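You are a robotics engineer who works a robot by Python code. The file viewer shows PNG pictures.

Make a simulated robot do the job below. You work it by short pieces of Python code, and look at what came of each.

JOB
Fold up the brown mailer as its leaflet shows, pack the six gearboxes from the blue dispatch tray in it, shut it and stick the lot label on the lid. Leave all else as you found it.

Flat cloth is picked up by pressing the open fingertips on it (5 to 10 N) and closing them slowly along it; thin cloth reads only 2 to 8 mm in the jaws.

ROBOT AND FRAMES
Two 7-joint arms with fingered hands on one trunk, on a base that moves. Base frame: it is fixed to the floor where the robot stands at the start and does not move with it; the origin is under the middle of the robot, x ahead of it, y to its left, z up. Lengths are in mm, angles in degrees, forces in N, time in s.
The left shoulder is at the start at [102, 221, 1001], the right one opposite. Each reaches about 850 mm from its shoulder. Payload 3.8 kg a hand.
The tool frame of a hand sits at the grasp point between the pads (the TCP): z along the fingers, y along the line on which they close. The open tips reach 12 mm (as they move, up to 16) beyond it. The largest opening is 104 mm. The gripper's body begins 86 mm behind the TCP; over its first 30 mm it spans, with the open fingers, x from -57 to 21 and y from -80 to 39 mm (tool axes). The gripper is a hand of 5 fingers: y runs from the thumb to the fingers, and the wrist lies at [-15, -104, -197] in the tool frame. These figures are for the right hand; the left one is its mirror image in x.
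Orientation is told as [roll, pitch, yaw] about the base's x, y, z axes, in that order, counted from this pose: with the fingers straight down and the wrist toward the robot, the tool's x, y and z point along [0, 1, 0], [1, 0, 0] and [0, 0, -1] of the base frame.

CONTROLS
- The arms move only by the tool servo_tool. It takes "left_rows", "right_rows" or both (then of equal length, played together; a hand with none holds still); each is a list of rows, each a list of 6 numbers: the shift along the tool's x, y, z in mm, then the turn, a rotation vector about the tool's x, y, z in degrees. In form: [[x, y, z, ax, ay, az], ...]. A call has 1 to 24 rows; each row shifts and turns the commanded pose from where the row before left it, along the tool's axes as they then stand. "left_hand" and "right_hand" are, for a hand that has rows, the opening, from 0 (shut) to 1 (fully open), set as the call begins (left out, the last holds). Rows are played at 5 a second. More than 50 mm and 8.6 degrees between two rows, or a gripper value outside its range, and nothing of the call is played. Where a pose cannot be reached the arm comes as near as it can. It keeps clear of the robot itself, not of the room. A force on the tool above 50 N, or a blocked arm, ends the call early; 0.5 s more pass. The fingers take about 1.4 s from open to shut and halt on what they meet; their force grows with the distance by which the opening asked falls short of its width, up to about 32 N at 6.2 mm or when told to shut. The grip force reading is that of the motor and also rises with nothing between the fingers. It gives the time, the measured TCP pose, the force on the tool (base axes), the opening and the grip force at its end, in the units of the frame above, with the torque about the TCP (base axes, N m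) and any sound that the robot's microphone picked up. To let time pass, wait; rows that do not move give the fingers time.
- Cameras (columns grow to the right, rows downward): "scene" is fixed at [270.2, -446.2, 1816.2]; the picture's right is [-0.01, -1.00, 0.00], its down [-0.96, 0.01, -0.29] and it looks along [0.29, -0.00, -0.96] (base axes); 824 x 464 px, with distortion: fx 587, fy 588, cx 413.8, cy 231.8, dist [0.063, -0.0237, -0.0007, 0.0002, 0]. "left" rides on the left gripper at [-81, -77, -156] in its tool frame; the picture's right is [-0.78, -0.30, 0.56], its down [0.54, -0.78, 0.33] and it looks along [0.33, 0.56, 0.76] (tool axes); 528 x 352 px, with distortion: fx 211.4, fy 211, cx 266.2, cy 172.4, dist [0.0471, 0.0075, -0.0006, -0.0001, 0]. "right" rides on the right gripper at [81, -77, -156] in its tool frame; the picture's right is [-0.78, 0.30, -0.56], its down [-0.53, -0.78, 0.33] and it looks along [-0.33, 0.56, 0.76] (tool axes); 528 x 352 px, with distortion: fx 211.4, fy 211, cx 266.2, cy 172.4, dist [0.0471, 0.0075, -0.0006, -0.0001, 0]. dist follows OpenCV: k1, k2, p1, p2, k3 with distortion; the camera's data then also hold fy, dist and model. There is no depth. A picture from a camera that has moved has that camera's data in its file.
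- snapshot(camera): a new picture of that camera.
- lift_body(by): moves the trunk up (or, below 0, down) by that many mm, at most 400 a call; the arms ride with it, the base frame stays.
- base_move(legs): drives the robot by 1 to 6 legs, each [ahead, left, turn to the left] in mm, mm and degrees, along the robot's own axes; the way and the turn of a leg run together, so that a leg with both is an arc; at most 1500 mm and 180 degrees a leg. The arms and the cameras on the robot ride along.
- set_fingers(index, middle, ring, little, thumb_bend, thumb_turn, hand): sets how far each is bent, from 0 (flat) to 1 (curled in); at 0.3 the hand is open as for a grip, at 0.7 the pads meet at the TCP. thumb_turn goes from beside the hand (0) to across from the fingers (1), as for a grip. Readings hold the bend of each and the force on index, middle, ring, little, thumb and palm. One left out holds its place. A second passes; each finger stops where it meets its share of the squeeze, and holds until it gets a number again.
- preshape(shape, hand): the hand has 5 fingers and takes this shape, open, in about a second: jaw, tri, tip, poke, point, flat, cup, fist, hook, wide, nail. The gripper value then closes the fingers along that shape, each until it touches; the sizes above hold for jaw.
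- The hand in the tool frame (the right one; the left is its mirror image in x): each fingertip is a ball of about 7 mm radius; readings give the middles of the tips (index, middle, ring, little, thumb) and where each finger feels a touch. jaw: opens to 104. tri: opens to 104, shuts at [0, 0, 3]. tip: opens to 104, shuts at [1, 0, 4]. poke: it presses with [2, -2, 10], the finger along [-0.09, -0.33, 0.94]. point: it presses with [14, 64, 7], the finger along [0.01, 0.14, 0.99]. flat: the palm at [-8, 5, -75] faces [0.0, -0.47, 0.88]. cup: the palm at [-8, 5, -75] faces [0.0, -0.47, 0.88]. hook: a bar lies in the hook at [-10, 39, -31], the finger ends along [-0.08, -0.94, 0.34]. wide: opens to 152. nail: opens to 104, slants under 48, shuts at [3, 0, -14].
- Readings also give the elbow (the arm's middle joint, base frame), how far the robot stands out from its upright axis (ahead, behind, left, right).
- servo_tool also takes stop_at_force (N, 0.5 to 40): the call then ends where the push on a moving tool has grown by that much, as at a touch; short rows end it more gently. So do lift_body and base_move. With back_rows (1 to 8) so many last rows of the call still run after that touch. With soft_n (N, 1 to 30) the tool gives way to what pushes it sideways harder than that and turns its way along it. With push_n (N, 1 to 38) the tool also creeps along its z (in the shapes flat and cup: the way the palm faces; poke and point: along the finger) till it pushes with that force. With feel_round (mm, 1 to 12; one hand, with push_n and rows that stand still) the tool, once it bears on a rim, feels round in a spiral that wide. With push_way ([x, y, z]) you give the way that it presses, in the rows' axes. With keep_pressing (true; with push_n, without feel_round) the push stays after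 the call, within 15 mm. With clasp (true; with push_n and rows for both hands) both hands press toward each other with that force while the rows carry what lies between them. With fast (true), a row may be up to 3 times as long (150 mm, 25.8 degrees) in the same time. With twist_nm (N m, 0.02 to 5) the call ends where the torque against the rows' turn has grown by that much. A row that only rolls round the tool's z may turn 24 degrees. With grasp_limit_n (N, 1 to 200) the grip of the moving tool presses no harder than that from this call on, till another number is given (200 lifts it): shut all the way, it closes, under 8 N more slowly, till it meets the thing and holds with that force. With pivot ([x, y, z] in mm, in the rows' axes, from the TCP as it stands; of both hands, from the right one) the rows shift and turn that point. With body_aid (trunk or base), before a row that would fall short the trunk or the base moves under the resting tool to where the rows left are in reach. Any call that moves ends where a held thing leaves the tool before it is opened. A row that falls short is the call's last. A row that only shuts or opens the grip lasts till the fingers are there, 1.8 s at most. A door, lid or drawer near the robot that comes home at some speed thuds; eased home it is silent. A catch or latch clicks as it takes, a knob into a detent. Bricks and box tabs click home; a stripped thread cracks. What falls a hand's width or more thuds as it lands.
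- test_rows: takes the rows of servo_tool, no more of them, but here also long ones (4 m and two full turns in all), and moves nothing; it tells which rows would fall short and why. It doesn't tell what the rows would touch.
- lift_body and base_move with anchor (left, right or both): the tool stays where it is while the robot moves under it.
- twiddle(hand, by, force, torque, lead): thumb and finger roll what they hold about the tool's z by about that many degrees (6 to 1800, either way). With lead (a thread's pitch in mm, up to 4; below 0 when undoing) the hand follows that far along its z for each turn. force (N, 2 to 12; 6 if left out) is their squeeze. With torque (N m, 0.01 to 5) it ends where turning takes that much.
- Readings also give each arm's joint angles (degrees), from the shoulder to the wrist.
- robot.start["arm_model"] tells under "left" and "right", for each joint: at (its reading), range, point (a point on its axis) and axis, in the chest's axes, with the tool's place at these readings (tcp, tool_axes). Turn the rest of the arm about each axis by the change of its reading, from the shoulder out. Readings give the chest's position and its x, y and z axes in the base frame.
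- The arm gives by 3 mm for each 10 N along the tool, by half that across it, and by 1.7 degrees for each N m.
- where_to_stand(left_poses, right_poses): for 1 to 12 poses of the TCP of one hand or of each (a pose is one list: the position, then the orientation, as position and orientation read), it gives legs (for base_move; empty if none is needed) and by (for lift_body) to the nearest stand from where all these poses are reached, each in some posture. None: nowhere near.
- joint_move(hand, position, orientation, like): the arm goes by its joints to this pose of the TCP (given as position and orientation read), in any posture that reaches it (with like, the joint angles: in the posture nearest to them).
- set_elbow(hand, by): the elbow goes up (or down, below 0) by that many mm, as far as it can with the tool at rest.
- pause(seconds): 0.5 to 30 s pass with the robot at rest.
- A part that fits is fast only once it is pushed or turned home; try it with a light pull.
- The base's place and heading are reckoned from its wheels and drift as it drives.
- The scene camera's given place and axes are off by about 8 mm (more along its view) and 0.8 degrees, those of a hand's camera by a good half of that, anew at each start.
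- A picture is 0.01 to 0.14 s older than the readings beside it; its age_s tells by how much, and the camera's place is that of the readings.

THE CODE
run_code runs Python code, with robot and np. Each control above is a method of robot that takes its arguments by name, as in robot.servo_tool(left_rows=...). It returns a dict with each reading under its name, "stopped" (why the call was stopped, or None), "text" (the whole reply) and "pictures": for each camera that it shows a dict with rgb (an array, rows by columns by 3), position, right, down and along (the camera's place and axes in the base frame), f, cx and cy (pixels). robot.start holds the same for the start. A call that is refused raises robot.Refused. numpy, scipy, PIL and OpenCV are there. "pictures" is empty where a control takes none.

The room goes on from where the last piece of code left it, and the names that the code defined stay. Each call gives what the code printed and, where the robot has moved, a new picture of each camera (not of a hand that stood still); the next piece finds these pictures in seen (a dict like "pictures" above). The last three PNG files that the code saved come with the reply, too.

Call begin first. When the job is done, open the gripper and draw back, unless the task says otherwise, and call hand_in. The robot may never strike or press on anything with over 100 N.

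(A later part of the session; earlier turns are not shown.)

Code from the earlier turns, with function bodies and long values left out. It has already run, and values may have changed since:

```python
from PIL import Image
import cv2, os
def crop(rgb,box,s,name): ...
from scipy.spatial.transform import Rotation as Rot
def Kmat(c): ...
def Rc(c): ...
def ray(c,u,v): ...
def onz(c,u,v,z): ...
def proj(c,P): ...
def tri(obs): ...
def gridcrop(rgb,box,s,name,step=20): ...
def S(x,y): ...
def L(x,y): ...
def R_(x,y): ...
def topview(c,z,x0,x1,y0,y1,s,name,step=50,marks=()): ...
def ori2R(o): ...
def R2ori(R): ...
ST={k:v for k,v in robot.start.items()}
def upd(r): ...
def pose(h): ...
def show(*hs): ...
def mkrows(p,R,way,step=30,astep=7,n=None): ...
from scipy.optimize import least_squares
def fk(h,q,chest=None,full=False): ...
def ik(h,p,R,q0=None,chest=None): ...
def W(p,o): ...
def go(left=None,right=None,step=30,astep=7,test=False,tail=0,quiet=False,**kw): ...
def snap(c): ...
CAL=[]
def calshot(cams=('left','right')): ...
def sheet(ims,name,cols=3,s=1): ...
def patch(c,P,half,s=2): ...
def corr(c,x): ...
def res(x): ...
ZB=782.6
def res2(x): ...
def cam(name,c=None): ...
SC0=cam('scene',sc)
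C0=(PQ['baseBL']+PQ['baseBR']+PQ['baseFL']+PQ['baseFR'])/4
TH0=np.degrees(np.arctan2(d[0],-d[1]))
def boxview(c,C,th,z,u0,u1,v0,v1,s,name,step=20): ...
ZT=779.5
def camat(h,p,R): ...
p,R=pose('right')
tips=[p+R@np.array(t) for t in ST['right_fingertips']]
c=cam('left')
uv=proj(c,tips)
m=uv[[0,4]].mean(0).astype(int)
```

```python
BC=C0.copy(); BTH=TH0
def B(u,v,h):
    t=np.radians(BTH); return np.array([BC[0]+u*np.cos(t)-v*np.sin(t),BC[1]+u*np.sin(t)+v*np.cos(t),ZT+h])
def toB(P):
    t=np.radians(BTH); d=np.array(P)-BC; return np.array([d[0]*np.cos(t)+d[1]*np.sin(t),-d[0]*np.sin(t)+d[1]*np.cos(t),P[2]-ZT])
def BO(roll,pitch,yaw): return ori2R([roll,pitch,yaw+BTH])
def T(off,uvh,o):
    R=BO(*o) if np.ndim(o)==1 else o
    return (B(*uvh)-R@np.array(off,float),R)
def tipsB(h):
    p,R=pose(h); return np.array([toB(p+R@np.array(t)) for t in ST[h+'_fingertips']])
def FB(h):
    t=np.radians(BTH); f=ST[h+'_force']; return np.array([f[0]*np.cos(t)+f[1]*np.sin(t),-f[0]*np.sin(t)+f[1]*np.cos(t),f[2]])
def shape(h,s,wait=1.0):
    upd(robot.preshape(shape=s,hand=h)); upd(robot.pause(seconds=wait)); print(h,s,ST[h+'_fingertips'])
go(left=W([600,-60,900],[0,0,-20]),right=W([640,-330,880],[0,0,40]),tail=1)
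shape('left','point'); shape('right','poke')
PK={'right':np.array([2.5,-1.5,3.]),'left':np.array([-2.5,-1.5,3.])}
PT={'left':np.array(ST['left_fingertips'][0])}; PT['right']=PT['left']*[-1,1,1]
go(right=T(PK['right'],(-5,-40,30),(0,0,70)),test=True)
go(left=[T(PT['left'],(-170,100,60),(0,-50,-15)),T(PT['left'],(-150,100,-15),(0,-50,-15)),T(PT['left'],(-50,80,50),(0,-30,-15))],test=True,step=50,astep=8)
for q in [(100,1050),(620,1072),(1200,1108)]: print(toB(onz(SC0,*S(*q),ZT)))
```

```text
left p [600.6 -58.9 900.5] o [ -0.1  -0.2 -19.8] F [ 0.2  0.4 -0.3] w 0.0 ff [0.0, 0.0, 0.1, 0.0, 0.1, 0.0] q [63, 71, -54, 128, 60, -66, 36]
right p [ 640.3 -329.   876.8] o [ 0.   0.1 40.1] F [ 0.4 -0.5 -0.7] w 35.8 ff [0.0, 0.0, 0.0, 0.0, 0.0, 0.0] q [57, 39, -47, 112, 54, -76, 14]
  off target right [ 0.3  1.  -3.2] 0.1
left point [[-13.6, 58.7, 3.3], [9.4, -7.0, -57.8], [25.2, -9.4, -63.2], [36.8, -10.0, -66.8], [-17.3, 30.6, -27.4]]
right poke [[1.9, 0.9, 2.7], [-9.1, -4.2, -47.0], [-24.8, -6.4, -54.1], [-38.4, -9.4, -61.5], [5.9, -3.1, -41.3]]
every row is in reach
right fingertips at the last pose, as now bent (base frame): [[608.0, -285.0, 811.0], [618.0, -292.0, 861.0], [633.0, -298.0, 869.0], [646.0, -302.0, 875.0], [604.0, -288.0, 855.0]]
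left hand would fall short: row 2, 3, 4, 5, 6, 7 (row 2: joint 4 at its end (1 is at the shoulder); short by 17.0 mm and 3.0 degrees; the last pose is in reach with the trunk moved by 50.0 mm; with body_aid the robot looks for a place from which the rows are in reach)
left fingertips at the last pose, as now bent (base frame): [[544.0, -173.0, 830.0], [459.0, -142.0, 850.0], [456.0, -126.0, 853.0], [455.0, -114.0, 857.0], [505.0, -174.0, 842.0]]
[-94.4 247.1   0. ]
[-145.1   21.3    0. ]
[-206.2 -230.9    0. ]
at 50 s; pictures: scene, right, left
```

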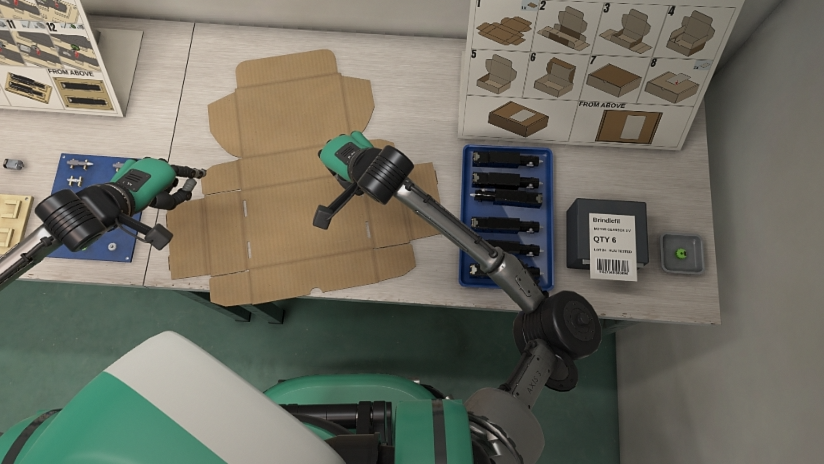

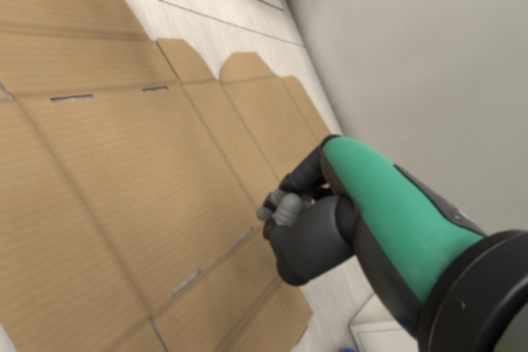

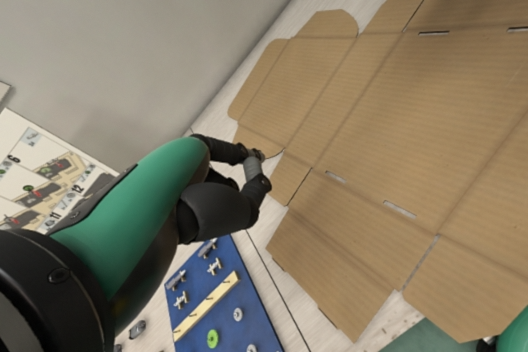

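```python
r=upd(robot.lift_body(by=100)); show(); print(ST['chest position'],ST['chest axes'])
PT['left']=np.array(ST['left_fingertips'][0])
go(right=T(PK['right'],(-5,-40,30),(0,0,70)),test=True)
go(left=[T(PT['left'],(-170,100,60),(0,-45,-25)),T(PT['left'],(-150,100,-15),(0,-45,-25)),T(PT['left'],(-50,80,50),(0,-30,-25))],test=True,step=50,astep=8)
for w in [T(PT['left'],(-170,100,60),(0,-45,-25)),T(PT['left'],(-150,100,-15),(0,-45,-25)),T(PT['left'],(-50,80,50),(0,-30,-25))]:
    q,e,a=ik('left',*w); print(q,e,a,fk('left',q,full=True)[2][3], fk('left',q,full=True)[2][5])
```

```text
left p [ 601.2  -58.4 1000.3] o [ -0.1  -0.1 -19.8] F [ 1.  -0.1  0. ] w 0.0 ff [0.0, 0.1, 0.0, 0.1, 0.1, 0.0] q [45, 61, -40, 121, 56, -72, 28]
right p [ 640.6 -329.2  978.1] o [ 0.3  0.4 40.1] F [ 0.1 -0.4 -0.1] w 0.1 ff [0.0, 0.0, 0.1, 0.0, 0.0, 0.1] q [49, 33, -43, 104, 52, -77, 8]
[110.3, -258.8, 1227.1] [[0.9977, -0.0018, -0.0678], [0.0018, 1.0, -0.0001], [0.0678, 0.0, 0.9977]]
every row is in reach
right fingertips at the last pose, as now bent (base frame): [[609.0, -284.0, 810.0], [618.0, -291.0, 860.0], [634.0, -297.0, 868.0], [646.0, -302.0, 874.0], [604.0, -287.0, 854.0]]
left hand would fall short: row 9 (row 9: the arm would meet the robot's body; short by 23.0 mm and 0.0 degrees; another posture of the arm reaches the last pose; with body_aid the robot looks for a place from which the rows are in reach)
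left fingertips at the last pose, as now bent (base frame): [[543.0, -174.0, 830.0], [465.0, -128.0, 850.0], [465.0, -111.0, 853.0], [466.0, -99.0, 856.0], [504.0, -168.0, 842.0]]
[ -7.4  57.6 -71.9 120.1 -91.4 -62.  117.6] 0.04878389359632189 0.010262470616666219 [ 124.5  193.9 1046.1] [182.8 -75.6 865.9]
[ -1.9  48.9 -74.4 101.7 -95.1 -61.  128. ] 0.04993139285833668 0.010295709922670761 [ 137.   163.4 1011.3] [202.5 -72.4 790.9]
[  0.7  53.8 -54.6 122.9 -46.3 -43.1  87.6] 0.004425058924898624 0.004329038766948071 [ 157.1  183.8 1032.1] [319.4 -80.6 921.6]
at 52 s; pictures: scene, right, left
```

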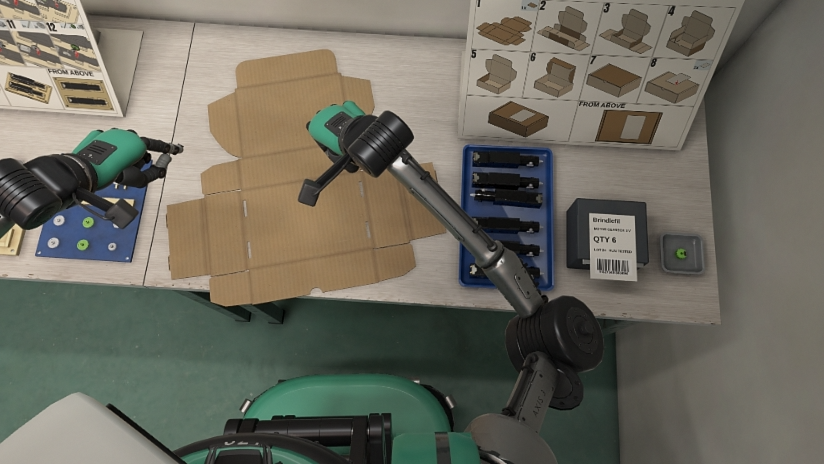

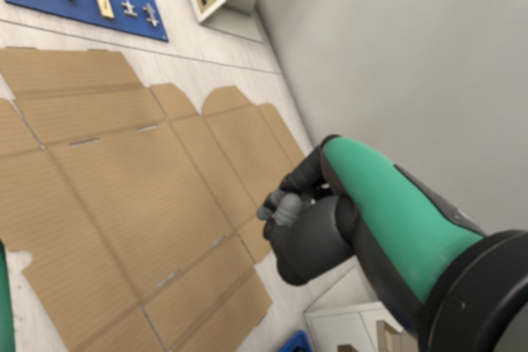

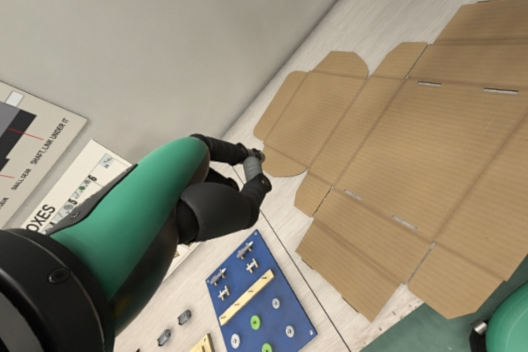

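```python
shape('left','nail',0.5)
upd(robot.servo_tool(left_rows=[[0]*6]*5,left_hand=0.40)); print(ST['left_fingertips'],ST['left_bend'])
upd(robot.set_fingers(index=0,middle=0,ring=0,little=0,hand='left')); upd(robot.pause(seconds=1)); print(ST['left_fingertips'],ST['left_bend'])
go(left=W([600,-120,880],[0,-10,-10]),right=W([600,-400,900],[30,0,60]),tail=2)
crop(snap('right')['rgb'],(0,0,400,300),3,'r.png')
```

```text
left nail [[1.0, 58.8, 2.0], [8.2, -3.8, -48.2], [25.0, -6.9, -56.4], [37.1, -9.4, -61.5], [0.3, -59.6, 1.8]]
[[-1.2, 26.9, -13.5], [9.1, -4.1, -46.9], [25.0, -7.3, -55.2], [36.3, -7.9, -62.5], [-1.2, -27.5, -14.9]] [0.64, 0.93, 0.95, 0.96, 0.42, 1.0]
[[-10.8, 86.7, -17.8], [10.4, 65.3, -6.7], [30.1, 55.4, -11.1], [44.6, 41.1, -25.1], [-1.2, -27.5, -14.9]] [0.1, 0.27, 0.36, 0.47, 0.42, 1.0]
left p [ 599.5 -118.3  880.7] o [ -0.1  -9.9 -10.4] F [-0.1  0.6 -0.4] w 110.6 ff [0.0, 0.0, 0.1, 0.1, 0.1, 0.0] q [29, 50, -49, 120, 17, -62, 51]
right p [ 600.1 -401.   901.7] o [29.9  0.  59.8] F [ 0.9 -1.1  0.8] w 0.1 ff [0.0, 0.1, 0.0, 0.1, 0.1, 0.1] q [42, 34, -33, 77, 90, -84, -31]
at 60 s; pictures: scene, right, left, r.png
```

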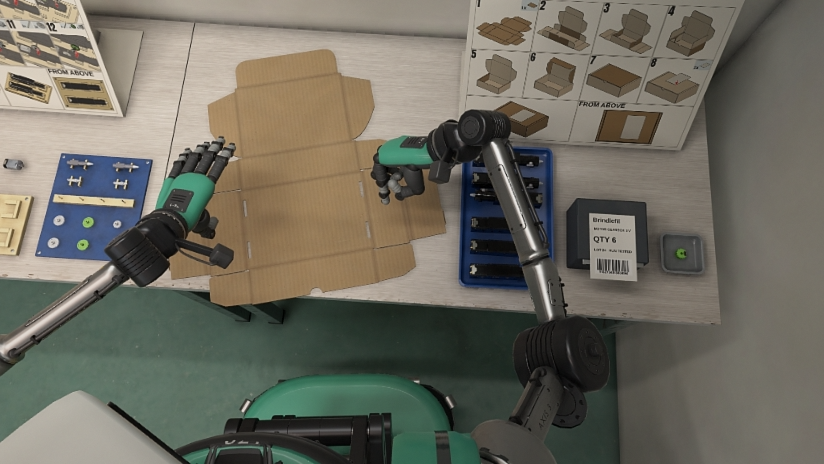

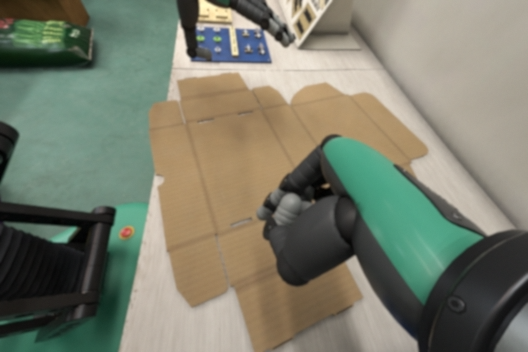

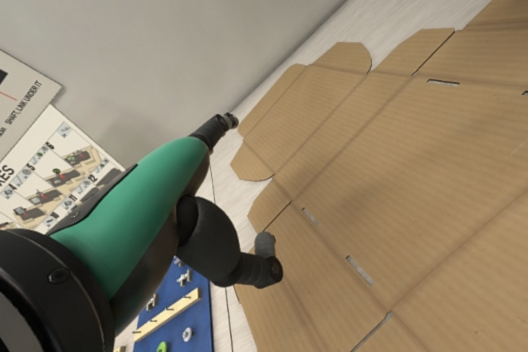

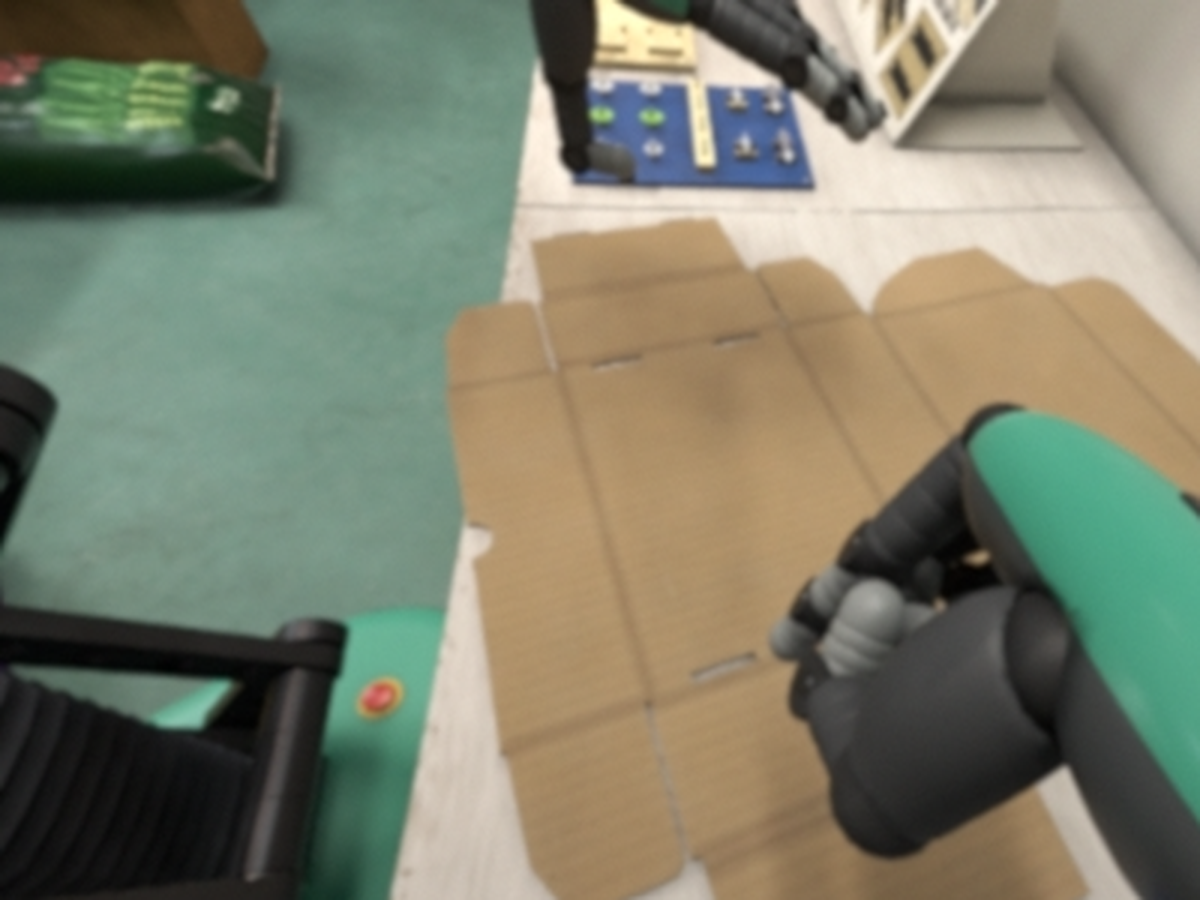

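```python
print(ST['left_fingertips'],ST['left_bend'])
def tip(h,i): return np.array(ST[h+'_fingertips'][i])
def hold(h,u,v,o,N=10,h0=3):
    go(**{h:T(tip(h,0),(u,v,h0+7+14),o)},quiet=True)
    go(**{h:T(tip(h,0),(u,v,h0+7-6),o)},step=4,stop_at_force=3,quiet=True)
    p,R=pose(h)
    r=upd(robot.servo_tool(**{h+'_rows':[[0]*6]*5},push_n=N,keep_pressing=True,push_way=list(map(float,R.T@[0,0,-1]))))
    print('hold',h,tipsB(h)[0],FB(h),ST[h+'_finger forces'],ST[h+'_fingertips'][0])
go(right=T(tip('right',0),(-5,-40,60),(0,0,65)),left=T(tip('left',4),(-165,103,60),(0,-15,-10)))
hold('right',-5,-40,(0,0,65))
go(left=T(tip('left',4),(-160,103,-11),(0,-15,-10)),step=10,stop_at_force=4,tail=1)
print(tipsB('left'))
```

```text
[[-11.7, 95.4, -24.9], [11.1, 104.9, -19.2], [32.2, 95.9, -22.6], [53.0, 75.9, -35.8], [-1.1, -29.0, -14.5]] [0.0, 0.0, 0.03, 0.01, 0.4, 1.0]
left p [ 458.4 -169.7  832.8] o [ -0.1 -14.8  -0.6] F [1.3 0.7 0. ] w 110.6 ff [0.1, 0.0, 0.0, 0.0, 0.0, 0.1] q [8, 45, -60, 134, -25, -76, 73]
right p [ 607.7 -287.3  841.2] o [-0.2  0.4 74.3] F [0.1 0.2 0.2] w 0.1 ff [0.0, 0.0, 0.1, 0.0, 0.0, 0.0] q [41, 26, -47, 87, 64, -67, -37]
STOPPED: stopped in row 5 (right hand): the force on the tool changed by as much as was asked; the commanded pose now lies on the row's line, as far along as the tool got
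hold right [ -6.6 -38.5  12. ] [-0.6  1.6  9.8] [10.1, 0.1, 0.0, 0.1, 0.0, 0.0] [3.4, -1.9, 1.9]
left p [ 464.3 -167.   762. ] o [ -0.1 -14.7  -0.6] F [-0.5 -0.6  0.1] w 110.6 ff [0.0, 0.0, 0.0, 0.0, 0.1, 0.1] q [5, 42, -62, 121, -31, -66, 79]
[[ -44.7   73.8   30.8]
 [ -28.9   94.6   28.5]
 [ -34.6  117.7   30.8]
 [ -54.3  142.1   38.2]
 [-158.9  104.1  -10.8]]
at 70 s; pictures: scene, right, left
```

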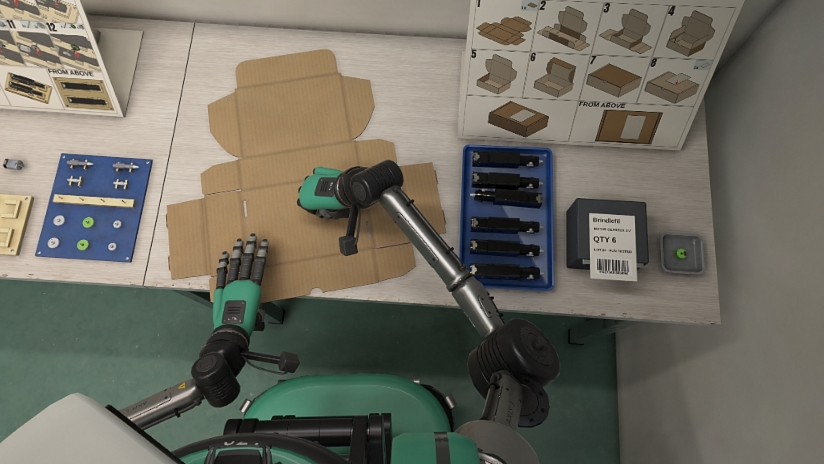

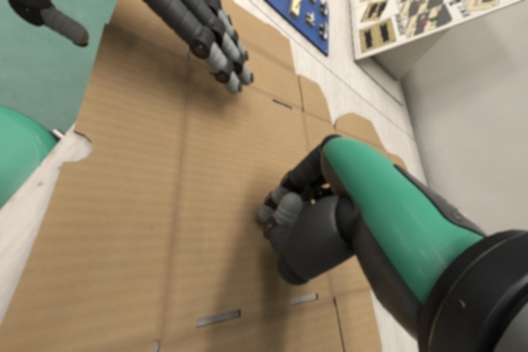

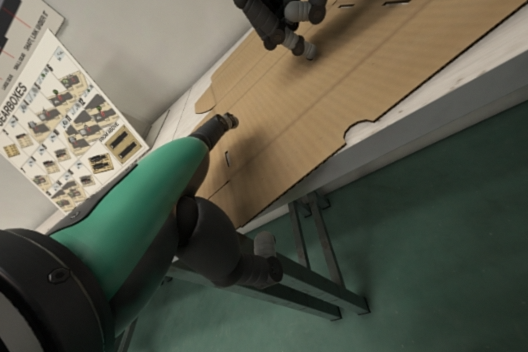

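```python
oL=(0,-15,-10)
def rep(h,i): print(h,'tip',tipsB(h)[i],'F',FB(h),'ff',ST[h+'_finger forces'],'other F',FB('left' if h=='right' else 'right'))
go(left=T(tip('left',4),(-136,104,-11),oL),step=4,stop_at_force=3,quiet=True); rep('left',4)
for (u,h) in [(-136,-4),(-136,4),(-134,11),(-126,16),(-118,24)]:
    go(left=T(tip('left',4),(u,102,h),oL),step=4,stop_at_force=8,tail=2,quiet=True); rep('left',4)
```

```text
left tip [-135.1  104.3  -11.8] F [-0.6 -0.7  0.3] ff [0.0, 0.0, 0.1, 0.1, 0.0, 0.0] other F [ 0.6  2.1 10. ]
left tip [-136.3   99.8   -3.2] F [-0.1  0.9 -1.4] ff [0.0, 0.0, 0.0, 0.0, 1.0, 0.0] other F [-3.7 -2.8 11.5]
left tip [-136.4  102.3    2.9] F [-0.8  0.3 -2.3] ff [0.0, 0.1, 0.0, 0.0, 2.5, 0.0] other F [-2.9 -3.9 11.2]
left tip [-132.6  104.2    9.9] F [-0.2  0.5 -3.3] ff [0.0, 0.0, 0.1, 0.0, 3.5, 0.0] other F [-1.4 -2.2  9.3]
left tip [-128.9  100.1   16. ] F [-2.8  0.1 -3.3] ff [0.0, 0.0, 0.0, 0.0, 3.7, 0.1] other F [2.2 1.5 6.8]
left tip [-118.8  104.1   24.5] F [-2.3  2.7 -3.5] ff [0.0, 0.0, 0.0, 0.0, 5.3, 0.0] other F [ 2.9 -1.5 10.7]
at 79 s; pictures: scene, left
```

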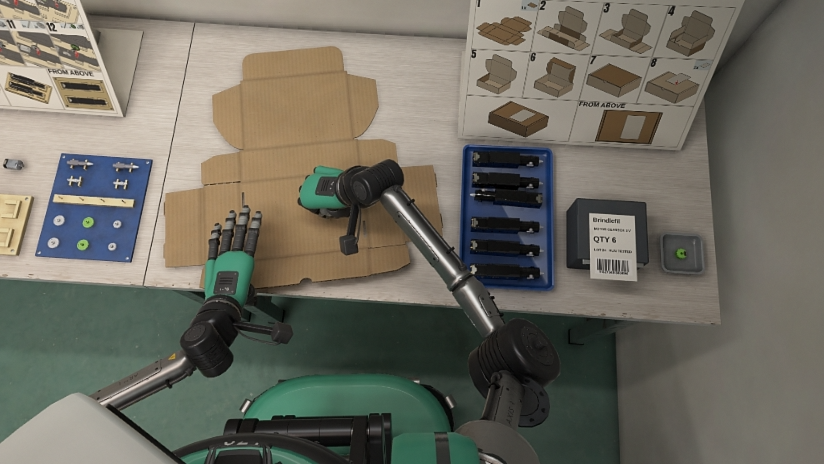

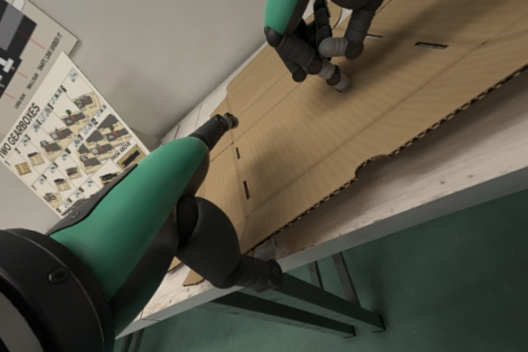

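```python
for (u,h) in [(-120,18),(-122,13),(-123,10)]:
    go(left=T(tip('left',4),(u,102,h),oL),step=4,stop_at_force=8,tail=2,quiet=True); rep('left',4)
p,R=pose('right'); go(right=(p+[0,0,50],R),step=15,quiet=True)
shape('right','jaw',1.0); rep('left',4)
s1=cam('scene'); boxview(s1,BC,BTH,ZB,-160,360,-270,270,2,'bv.png');
```

```text
left tip [-119.8  100.1   18.6] F [-1.2  1.7 -2.1] ff [0.0, 0.0, 0.1, 0.0, 3.2, 0.0] other F [3.  0.1 7.9]
left tip [-120.3  103.7   15.1] F [-1.   0.2 -3.1] ff [0.0, 0.0, 0.0, 0.0, 1.9, 0.0] other F [ 2.4 -0.6 10.2]
left tip [-122.2  101.6   10.4] F [ 0.8  0.4 -1.4] ff [0.0, 0.1, 0.0, 0.0, 1.2, 0.0] other F [ 0.6 -1.5 11.4]
right jaw [[5.5, 59.0, 2.9], [-11.5, 59.3, 4.5], [-28.1, 60.2, -0.2], [-44.4, 57.1, -19.4], [0.3, -58.4, 1.3]]
left tip [-121.7   99.9   11.3] F [-0.8  0.7 -0.4] ff [0.0, 0.0, 0.0, 0.0, 0.2, 0.0] other F [ 0.2  0.5 -0.2]
at 86 s; pictures: scene, right, left, bv.png
```

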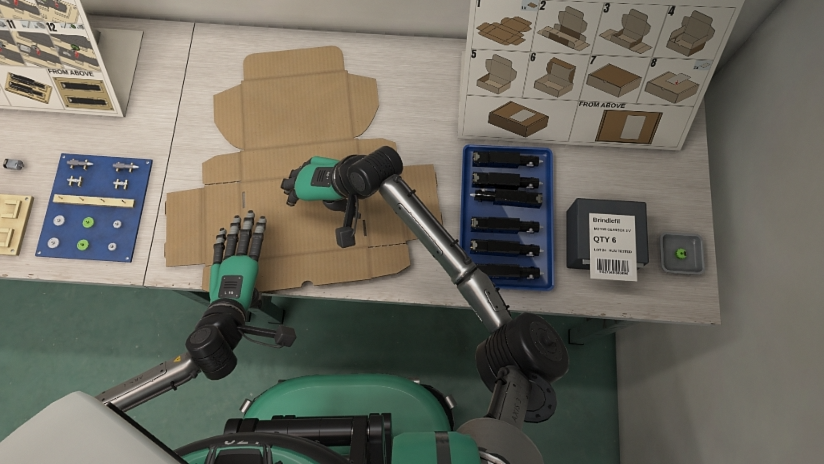

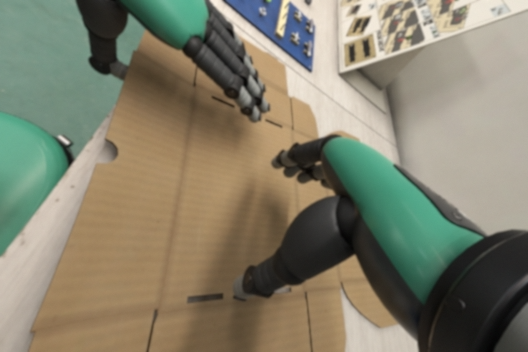

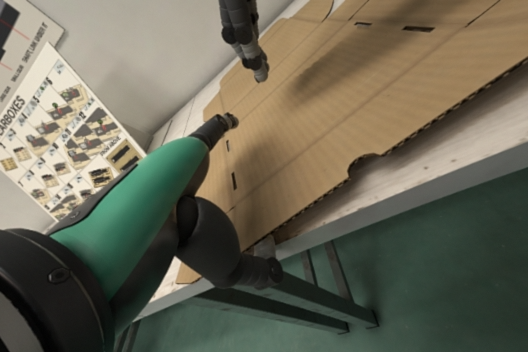

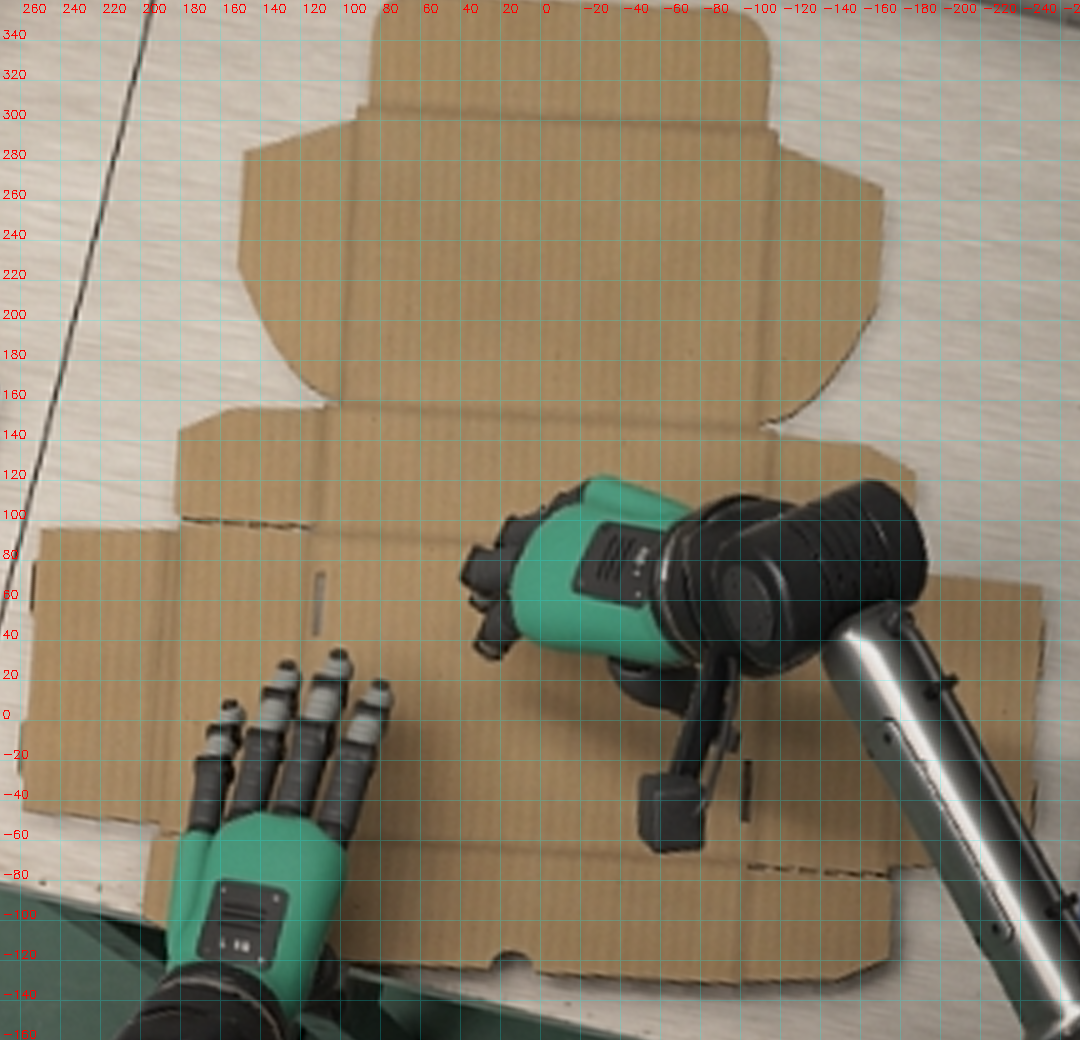

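```python
def Rx_(a): return Rot.from_euler('x',a,degrees=True).as_matrix()
def Ry_(a): return Rot.from_euler('y',a,degrees=True).as_matrix()
def hinge(parent,pt,axis,a):
    R=Rot.from_rotvec(np.array(axis,float)*np.radians(a)).as_matrix(); pt=np.array([pt[0],pt[1],1.5])
    M=np.eye(4); M[:3,:3]=R; M[:3,3]=pt-R@pt; return parent@M
ANG=dict(f=15,b=0,lid=0,tuck=0,efl=0,efr=0,ebl=0,ebr=0,sl=0,sr=0,tl=0,tr=0,il=0,ir=0,dl=0,dr=0)
def frames(A):
    I=np.eye(4); F={'base':I}
    F['f']=hinge(I,(-75.5,0),(0,1,0),A['f']); F['b']=hinge(I,(75.5,0),(0,-1,0),A['b'])
    F['lid']=hinge(F['b'],(141.5,0),(0,-1,0),A['lid']); F['tuck']=hinge(F['lid'],(291,0),(0,-1,0),A['tuck'])
    for s,k in ((1,'l'),(-1,'r')):
        F['ef'+k]=hinge(F['f'],(0,113*s),(s,0,0),A['ef'+k]); F['eb'+k]=hinge(F['b'],(0,113*s),(s,0,0),A['eb'+k])
        F['s'+k]=hinge(I,(0,116*s),(s,0,0),A['s'+k]); F['t'+k]=hinge(F['s'+k],(0,182*s),(s,0,0),A['t'+k]); F['i'+k]=hinge(F['t'+k],(0,188.5*s),(s,0,0),A['i'+k])
        F['d'+k]=hinge(F['lid'],(0,104.5*s),(s,0,0),A['d'+k])
    return F
POLY=[('base',[(-75.5,-116),(-75.5,116),(75.5,116),(75.5,-116)]),('f',[(-75.5,-113),(-140.5,-113),(-140.5,-11),(-130,0),(-140.5,11),(-140.5,113),(-75.5,113)]),('b',[(75.5,-113),(141.5,-113),(141.5,113),(75.5,113)]),
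('lid',[(141.5,-105),(291,-105),(291,105),(141.5,105)]),('tuck',[(291,-100),(335,-99),(350,-82),(350,82),(335,99),(291,100)])]
for s,k in ((1,'l'),(-1,'r')):
    POLY+=[('ef'+k,[(-81,113*s),(-138,113*s),(-136,160*s),(-123,185*s),(-81,185*s)]),('eb'+k,[(81,113*s),(139,113*s),(136,160*s),(123,185*s),(81,185*s)]),
    ('s'+k,[(-78,116*s),(-78,182*s),(78,182*s),(78,116*s)]),('i'+k,[(-73,188.5*s),(-71,251*s),(71,251*s),(73,188.5*s)]),
    ('d'+k,[(143,105*s),(152,124*s),(175,144*s),(207,160*s),(265,160*s),(284,105*s)]),('base',[(24,107*s),(57,107*s),(57,112*s),(24,112*s)]),('base',[(-24,107*s),(-57,107*s),(-57,112*s),(-24,112*s)])]
def mpt(panel,u,v,h=3,A=None):
    return (frames(A or ANG)[panel]@np.array([u,v,h,1.]))[:3]
def overlay(c,name=None,box=None,s=3,A=None,col=(0,255,255),extra=()):
    A={**ANG,**(A or {})}; F=frames(A); H,Wd=c['rgb'].shape[:2]; box=box or (0,0,Wd,H)
    im=np.array(Image.fromarray(c['rgb']).crop(box).resize((int((box[2]-box[0])*s),int((box[3]-box[1])*s)),Image.LANCZOS)); ov=im.copy()
    for k,poly in POLY:
        P=np.array([B(*(F[k]@np.array([u,v,1.5,1]))[:3]) for u,v in poly+poly[:1]])
        for a,b in zip(P[:-1],P[1:]):
            Q=a+(b-a)*np.linspace(0,1,8)[:,None]; q=(Q-c['position'])@Rc(c)
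            ok=(q[:,2]>10)&(np.hypot(q[:,0],q[:,1])<1.9*q[:,2])
            if ok.sum()<2: continue
            uv=(proj(c,Q[ok])-box[:2]+.5)*s-.5
            cv2.polylines(ov,[np.round(uv*8).astype(np.int32)],False,col,1,cv2.LINE_AA,3)
    for P in extra:
        uv=(proj(c,P)[0]-box[:2]+.5)*s; cv2.circle(ov,tuple(int(x) for x in uv),3,(255,0,0),-1)
    im=cv2.addWeighted(ov,.6,im,.4,0)
    if name: Image.fromarray(im).save(name)
    return im
def bpatch(c,C,th,u,v,half,s=2,z=None):
    g=np.arange(-half*s,half*s+1)/s; U,V=np.meshgrid(u-g,v-g,indexing='ij'); t=np.radians(th)
    Q=np.stack([C[0]+U.ravel()*np.cos(t)-V.ravel()*np.sin(t),C[1]+U.ravel()*np.sin(t)+V.ravel()*np.cos(t),np.full(U.size,z or ZB)],1)
    q=(Q-c['position'])@Rc(c)
    if (q[:,2]<=10).any(): return None
    a=q[:,0]/q[:,2]; b=q[:,1]/q[:,2]; k1,k2,p1,p2,k3=c['dist']; r2=a*a+b*b
    f=1+k1*r2+k2*r2*r2; uu=(a*f+2*p1*a*b+p2*(r2+2*a*a))*c['f']+c['cx']; vv=(b*f+p1*(r2+2*b*b)+2*p2*a*b)*c['fy']+c['cy']
    h,w=c['rgb'].shape[:2]; mid=len(uu)//2
    if not(8<uu[mid]<w-8 and 8<vv[mid]<h-8): return None
    return cv2.remap(c['rgb'],uu.reshape(U.shape).astype(np.float32),vv.reshape(U.shape).astype(np.float32),cv2.INTER_CUBIC).astype(np.float32)[...,2]
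FE={'slot':[(40,109),(-40,109),(40,-109),(-40,-109)],'sl':[(71,251),(-71,251)],'sr':[(71,-251),(-71,-251)],'lid':[(265,160),(265,-160),(288,105),(288,-105),(141,112),(141,-112),(345,92),(345,-92)]}
def locate(groups,cams=('scene',),rng=22,apply=True,thr=0.8):
    global BC,BTH
    for it in range(2):
        M=[]
        pics=[cam(n) if isinstance(n,str) else n for n in cams] if it==0 else pics
        for c in pics:
            for g in groups:
                for (u,v) in FE[g]:
                    Tm=bpatch(SC0,C0,TH0,u,v,20); I=bpatch(c,BC,BTH,u,v,20+rng)
                    if I is None: continue
                    m=cv2.matchTemplate(cv2.GaussianBlur(I,(0,0),1),Tm,cv2.TM_CCOEFF_NORMED); _,mx,_,(x,y)=cv2.minMaxLoc(m)
                    if mx<thr or min(x,y)==0 or max(x,y)==m.shape[0]-1: continue
                    M.append((u,v,u-(y-2*rng)/2,v-(x-2*rng)/2,mx))
        if len(M)<2: print('locate: too few',M); return
        M=np.array(M)
        def f(x):
            t=np.radians(x[2]); return np.r_[M[:,0]*np.cos(t)-M[:,1]*np.sin(t)+x[0]-M[:,2],M[:,0]*np.sin(t)+M[:,1]*np.cos(t)+x[1]-M[:,3]]
        s=least_squares(f,[0,0,0],loss='cauchy',f_scale=1.5)
        if not apply: print(s.x,len(M),s.fun); return
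        BC=B(s.x[0],s.x[1],3); BTH+=s.x[2]
    print('box',BC,round(BTH,2),'n',len(M),'res',np.hypot(*s.fun.reshape(2,-1)))
locate(['slot','sl','sr','lid'])
CMD={}
def go(left=None,right=None,step=30,astep=7,test=False,tail=0,quiet=True,sync=False,**kw):
    rows={}; ways={}
    for h,way in (('left',left),('right',right)):
        if way is not None:
            if isinstance(way,tuple): way=[way]
            ways[h]=way; m=pose(h)
            if sync or h not in CMD or np.linalg.norm(CMD[h][0]-m[0])>6 or Rot.from_matrix(CMD[h][1].T@m[1]).magnitude()>0.05: CMD[h]=m
            rows[h]=mkrows(*CMD[h],way,step,astep)+[[0.]*6]*tail
    n=max(len(v) for v in rows.values())
    for h in rows: rows[h]+= [[0.]*6]*(n-len(rows[h]))
    r=None
    if test:
        for h in ways: rows[h]=mkrows(*CMD[h],ways[h],200,40)
        n=max(len(v) for v in rows.values())
        r=robot.test_rows(**{h+'_rows':v+[[0.]*6]*(n-len(v)) for h,v in rows.items()}); print(r['text'].split('\nleft fingertips')[0].split('\nright fingertips')[0]); return r
    for i in range(0,n,24):
        r=upd(robot.servo_tool(**{h+'_rows':v[i:i+24] for h,v in rows.items()},**kw))
        if r['stopped']: break
    for h,way in ways.items():
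        p,R=pose(h); w=way[-1]; e=np.linalg.norm(p-w[0]); ea=np.degrees(Rot.from_matrix(R.T@w[1]).magnitude())
        if r['stopped'] or 'push_n' in kw or 'soft_n' in kw or 'out of reach' in r['text']: CMD.pop(h,None)
        else: CMD[h]=w
        if (e>3.5 or ea>2) and not r['stopped']: print('  off target',h,p-w[0],round(ea,1))
    if not quiet: show(*rows.keys())
    return r
SB=(140,20,480,330)
overlay(cam('scene'),'s.png',SB); overlay(cam('left'),'l.png',None,2.5);
```

```text
box [ 615.3 -241.3  782.5] 5.87 n 10 res [4.3 0.5 0.2 0.2 0.2 0.5 0.2 0.7 0.2 0.2]
at 90 s; pictures: s.png, l.png
```

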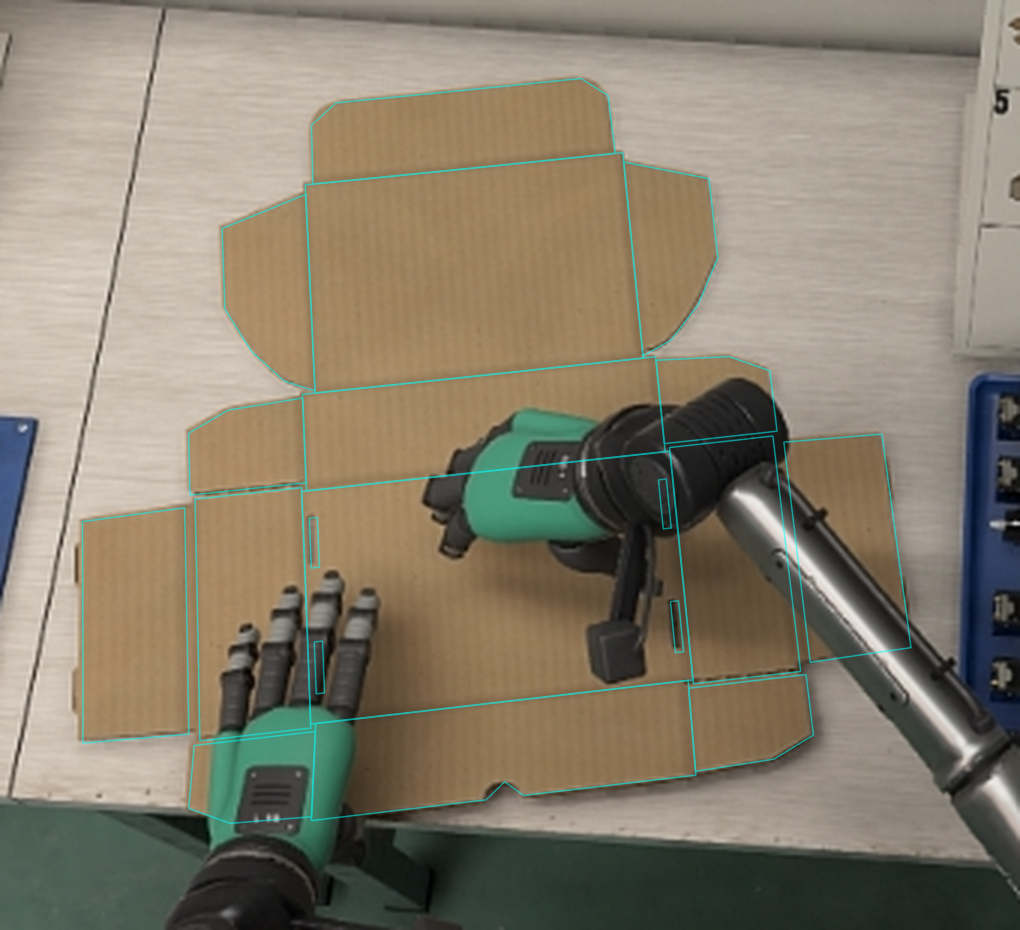

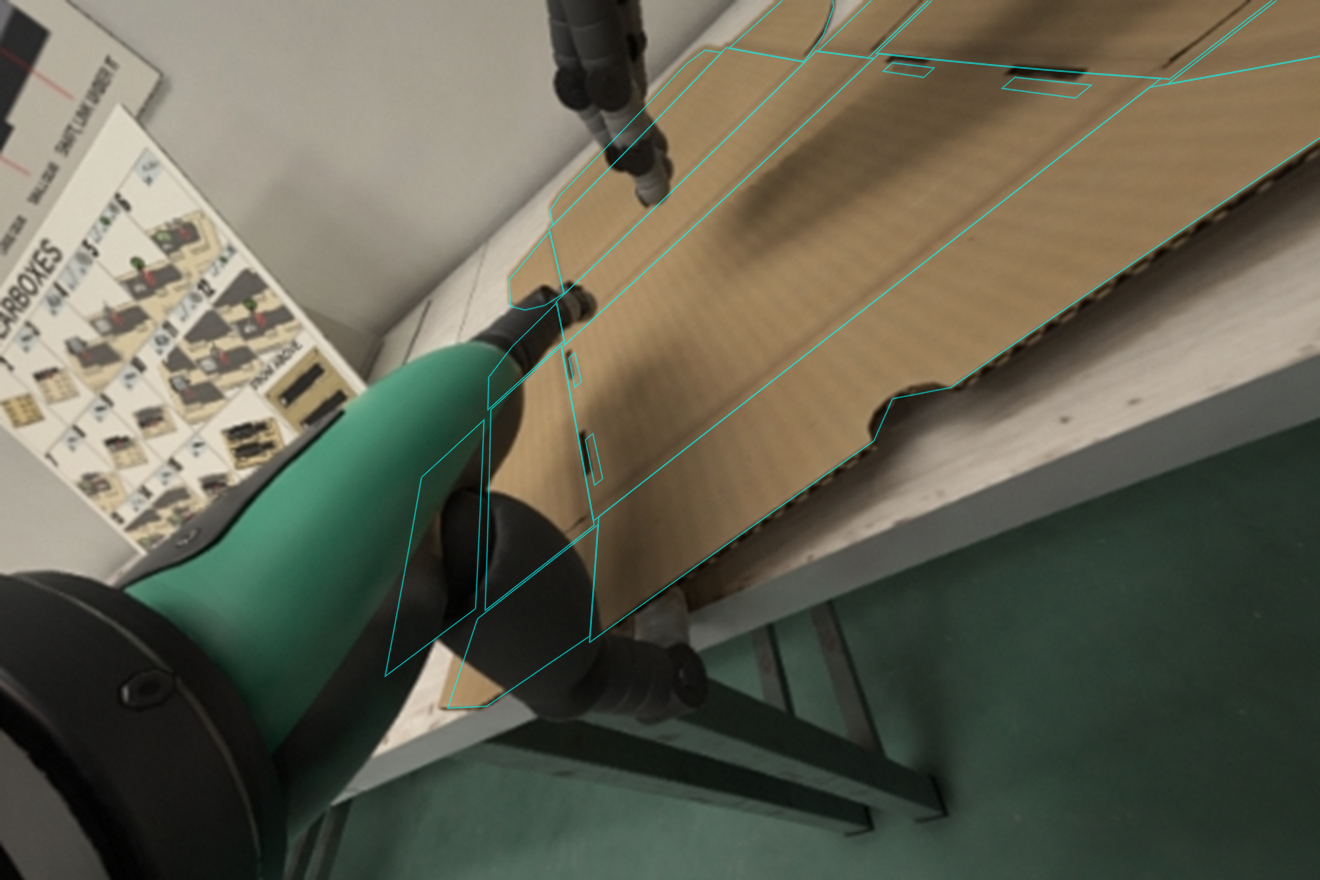

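```python
def hold2(h,u,v,o,N=14,idx=(0,4),h0=3):
    off=np.mean([tip(h,i) for i in idx],0)
    go(**{h:T(off,(u,v,h0+9+16),o)})
    go(**{h:T(off,(u,v,h0+9-6),o)},step=4,stop_at_force=3)
    p,R=pose(h)
    r=upd(robot.servo_tool(**{h+'_rows':[[0]*6]*6},push_n=N,keep_pressing=True,push_way=list(map(float,R.T@[0,0,-1])))); CMD.pop(h,None)
    print('hold',h,tipsB(h).tolist() if 0 else tipsB(h)[list(idx)],FB(h),ST[h+'_finger forces'])
hold2('right',12,-62,(0,0,80),N=16)
locate(['slot','sl','sr','lid'])
print(tipsB('left')[4])
def arcF(a,rho=48,off=10.5):
    a=np.radians(a); return (-75.5-rho*np.cos(a)-off*np.sin(a),1.5+rho*np.sin(a)-off*np.cos(a))
oL=(0,-15,-4)
go(left=T(tip('left',4),(-132,65,10.5),oL),step=8,stop_at_force=6); rep('left',4)
for a in (30,45,60,75,90):
    u,h=arcF(a,50); go(left=T(tip('left',4),(u,65,h),oL),step=4,stop_at_force=12,tail=2); print(a,end=' '); rep('left',4)
```

```text
STOPPED: stopped in row 6 (right hand): the force on the tool changed by as much as was asked; the commanded pose now lies on the row's line, as far along as the tool got
hold right [[  21.4   -3.5   10.9]
 [   5.  -121.1    9.7]] [-0.9 -5.  17.1] [0.0, 14.9, 0.0, 0.0, 1.7, 0.1]
box [ 615.6 -241.   782.5] 5.73 n 11 res [0.1 4.5 0.2 0.  0.4 0.  0.1 0.5 0.1 0.1 0.5]
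[-138.2   88.5   10. ]
left tip [-131.7   66.     9. ] F [-0.7  1.4 -1.9] ff [0.0, 0.0, 0.0, 0.1, 2.3, 0.1] other F [-2.1 -3.9 15.1]
30 left tip [-125.8   67.6   16.2] F [-3.1  1.2 -3.4] ff [0.0, 0.0, 0.0, 0.1, 4.4, 0.0] other F [ 0.3 -3.3 15.8]
45 left tip [-120.    67.4   27.3] F [-3.9  1.8 -3.8] ff [0.1, 0.0, 0.0, 0.0, 5.9, 0.1] other F [ 1.1 -2.3 16.5]
60 left tip [-110.    66.2   38.6] F [-4.7  2.3 -2.8] ff [0.0, 0.0, 0.0, 0.0, 5.6, 0.0] other F [ 1.8 -0.4 16.4]
75 left tip [-100.6   66.9   46.2] F [-4.9  1.8 -4.6] ff [0.0, 0.0, 0.0, 0.0, 5.2, 0.0] other F [ 1.8  0.  16. ]
90 left tip [-88.2  67.3  50.9] F [-4.6  1.  -2.8] ff [0.0, 0.1, 0.0, 0.1, 4.6, 0.0] other F [ 2.8  0.4 15.3]
at 107 s; pictures: scene, right, left
```

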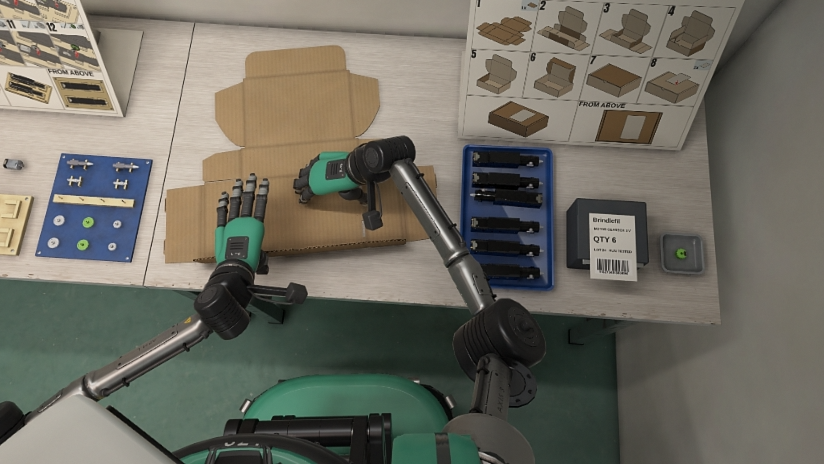

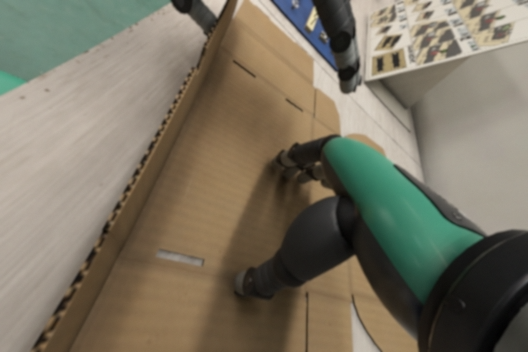

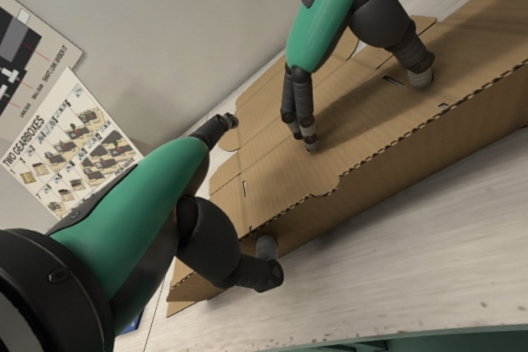

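```python
locate(['slot','sl','sr','lid'])
def angF(): 
    t=tipsB('left')[4]; x,y=-(t[0]+75.5),t[2]-1.5; r=np.hypot(x,y); return np.degrees(np.arctan2(y,x)+np.arcsin(9.5/r))
for a in (105,120,110,100,92,85):
    u,h=arcF(a,50); go(left=T(tip('left',4),(u,65,h),oL),step=4,stop_at_force=12,tail=2); print(a,round(angF(),1),end=' '); rep('left',4)
    if a==120: locate(['slot','sl','sr','lid']); overlay(cam('left'),'l0.png',None,2,A=dict(f=angF()))
ANG['f']=90
overlay(cam('left'),'l.png',None,2);overlay(cam('right'),'r.png',None,2);
```

```text
box [ 617.5 -239.2  782.5] 4.73 n 8 res [0.4 0.1 0.6 0.4 0.4 0.1 0.1 0.5]
105 102.6 left tip [-73.7  63.7  52.7] F [-4.6 -0.8 -0.8] ff [0.1, 0.1, 0.1, 0.0, 4.7, 0.0] other F [ 4.3  1.1 16. ]
120 115.8 left tip [-61.4  65.6  52.3] F [-4.8 -1.  -0.2] ff [0.1, 0.1, 0.0, 0.0, 4.6, 0.1] other F [ 3.5  0.1 15.9]
box [ 617.9 -239.2  782.5] 4.56 n 8 res [0.2 0.6 0.6 0.  0.1 0.4 0.  0.1]
110 107.7 left tip [-68.8  66.9  54. ] F [-2.4 -1.6  0.4] ff [0.0, 0.0, 0.1, 0.0, 2.4, 0.1] other F [ 2.7  0.2 15.5]
100 97.9 left tip [-77.7  67.9  54.1] F [-2.7 -0.2  0.9] ff [0.0, 0.1, 0.0, 0.0, 2.1, 0.0] other F [ 3.1  0.9 15.9]
92 90.3 left tip [-84.8  66.7  52.3] F [-1.1  0.3  0. ] ff [0.0, 0.0, 0.0, 0.0, 0.6, 0.0] other F [ 1.7  1.  15.6]
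85 84.8 left tip [-89.5  66.7  49.9] F [-0.9  1.1 -0.2] ff [0.0, 0.1, 0.0, 0.1, 0.0, 0.1] other F [ 2.9  0.6 15.1]
at 122 s; pictures: scene, left, l0.png, l.png, r.png
```

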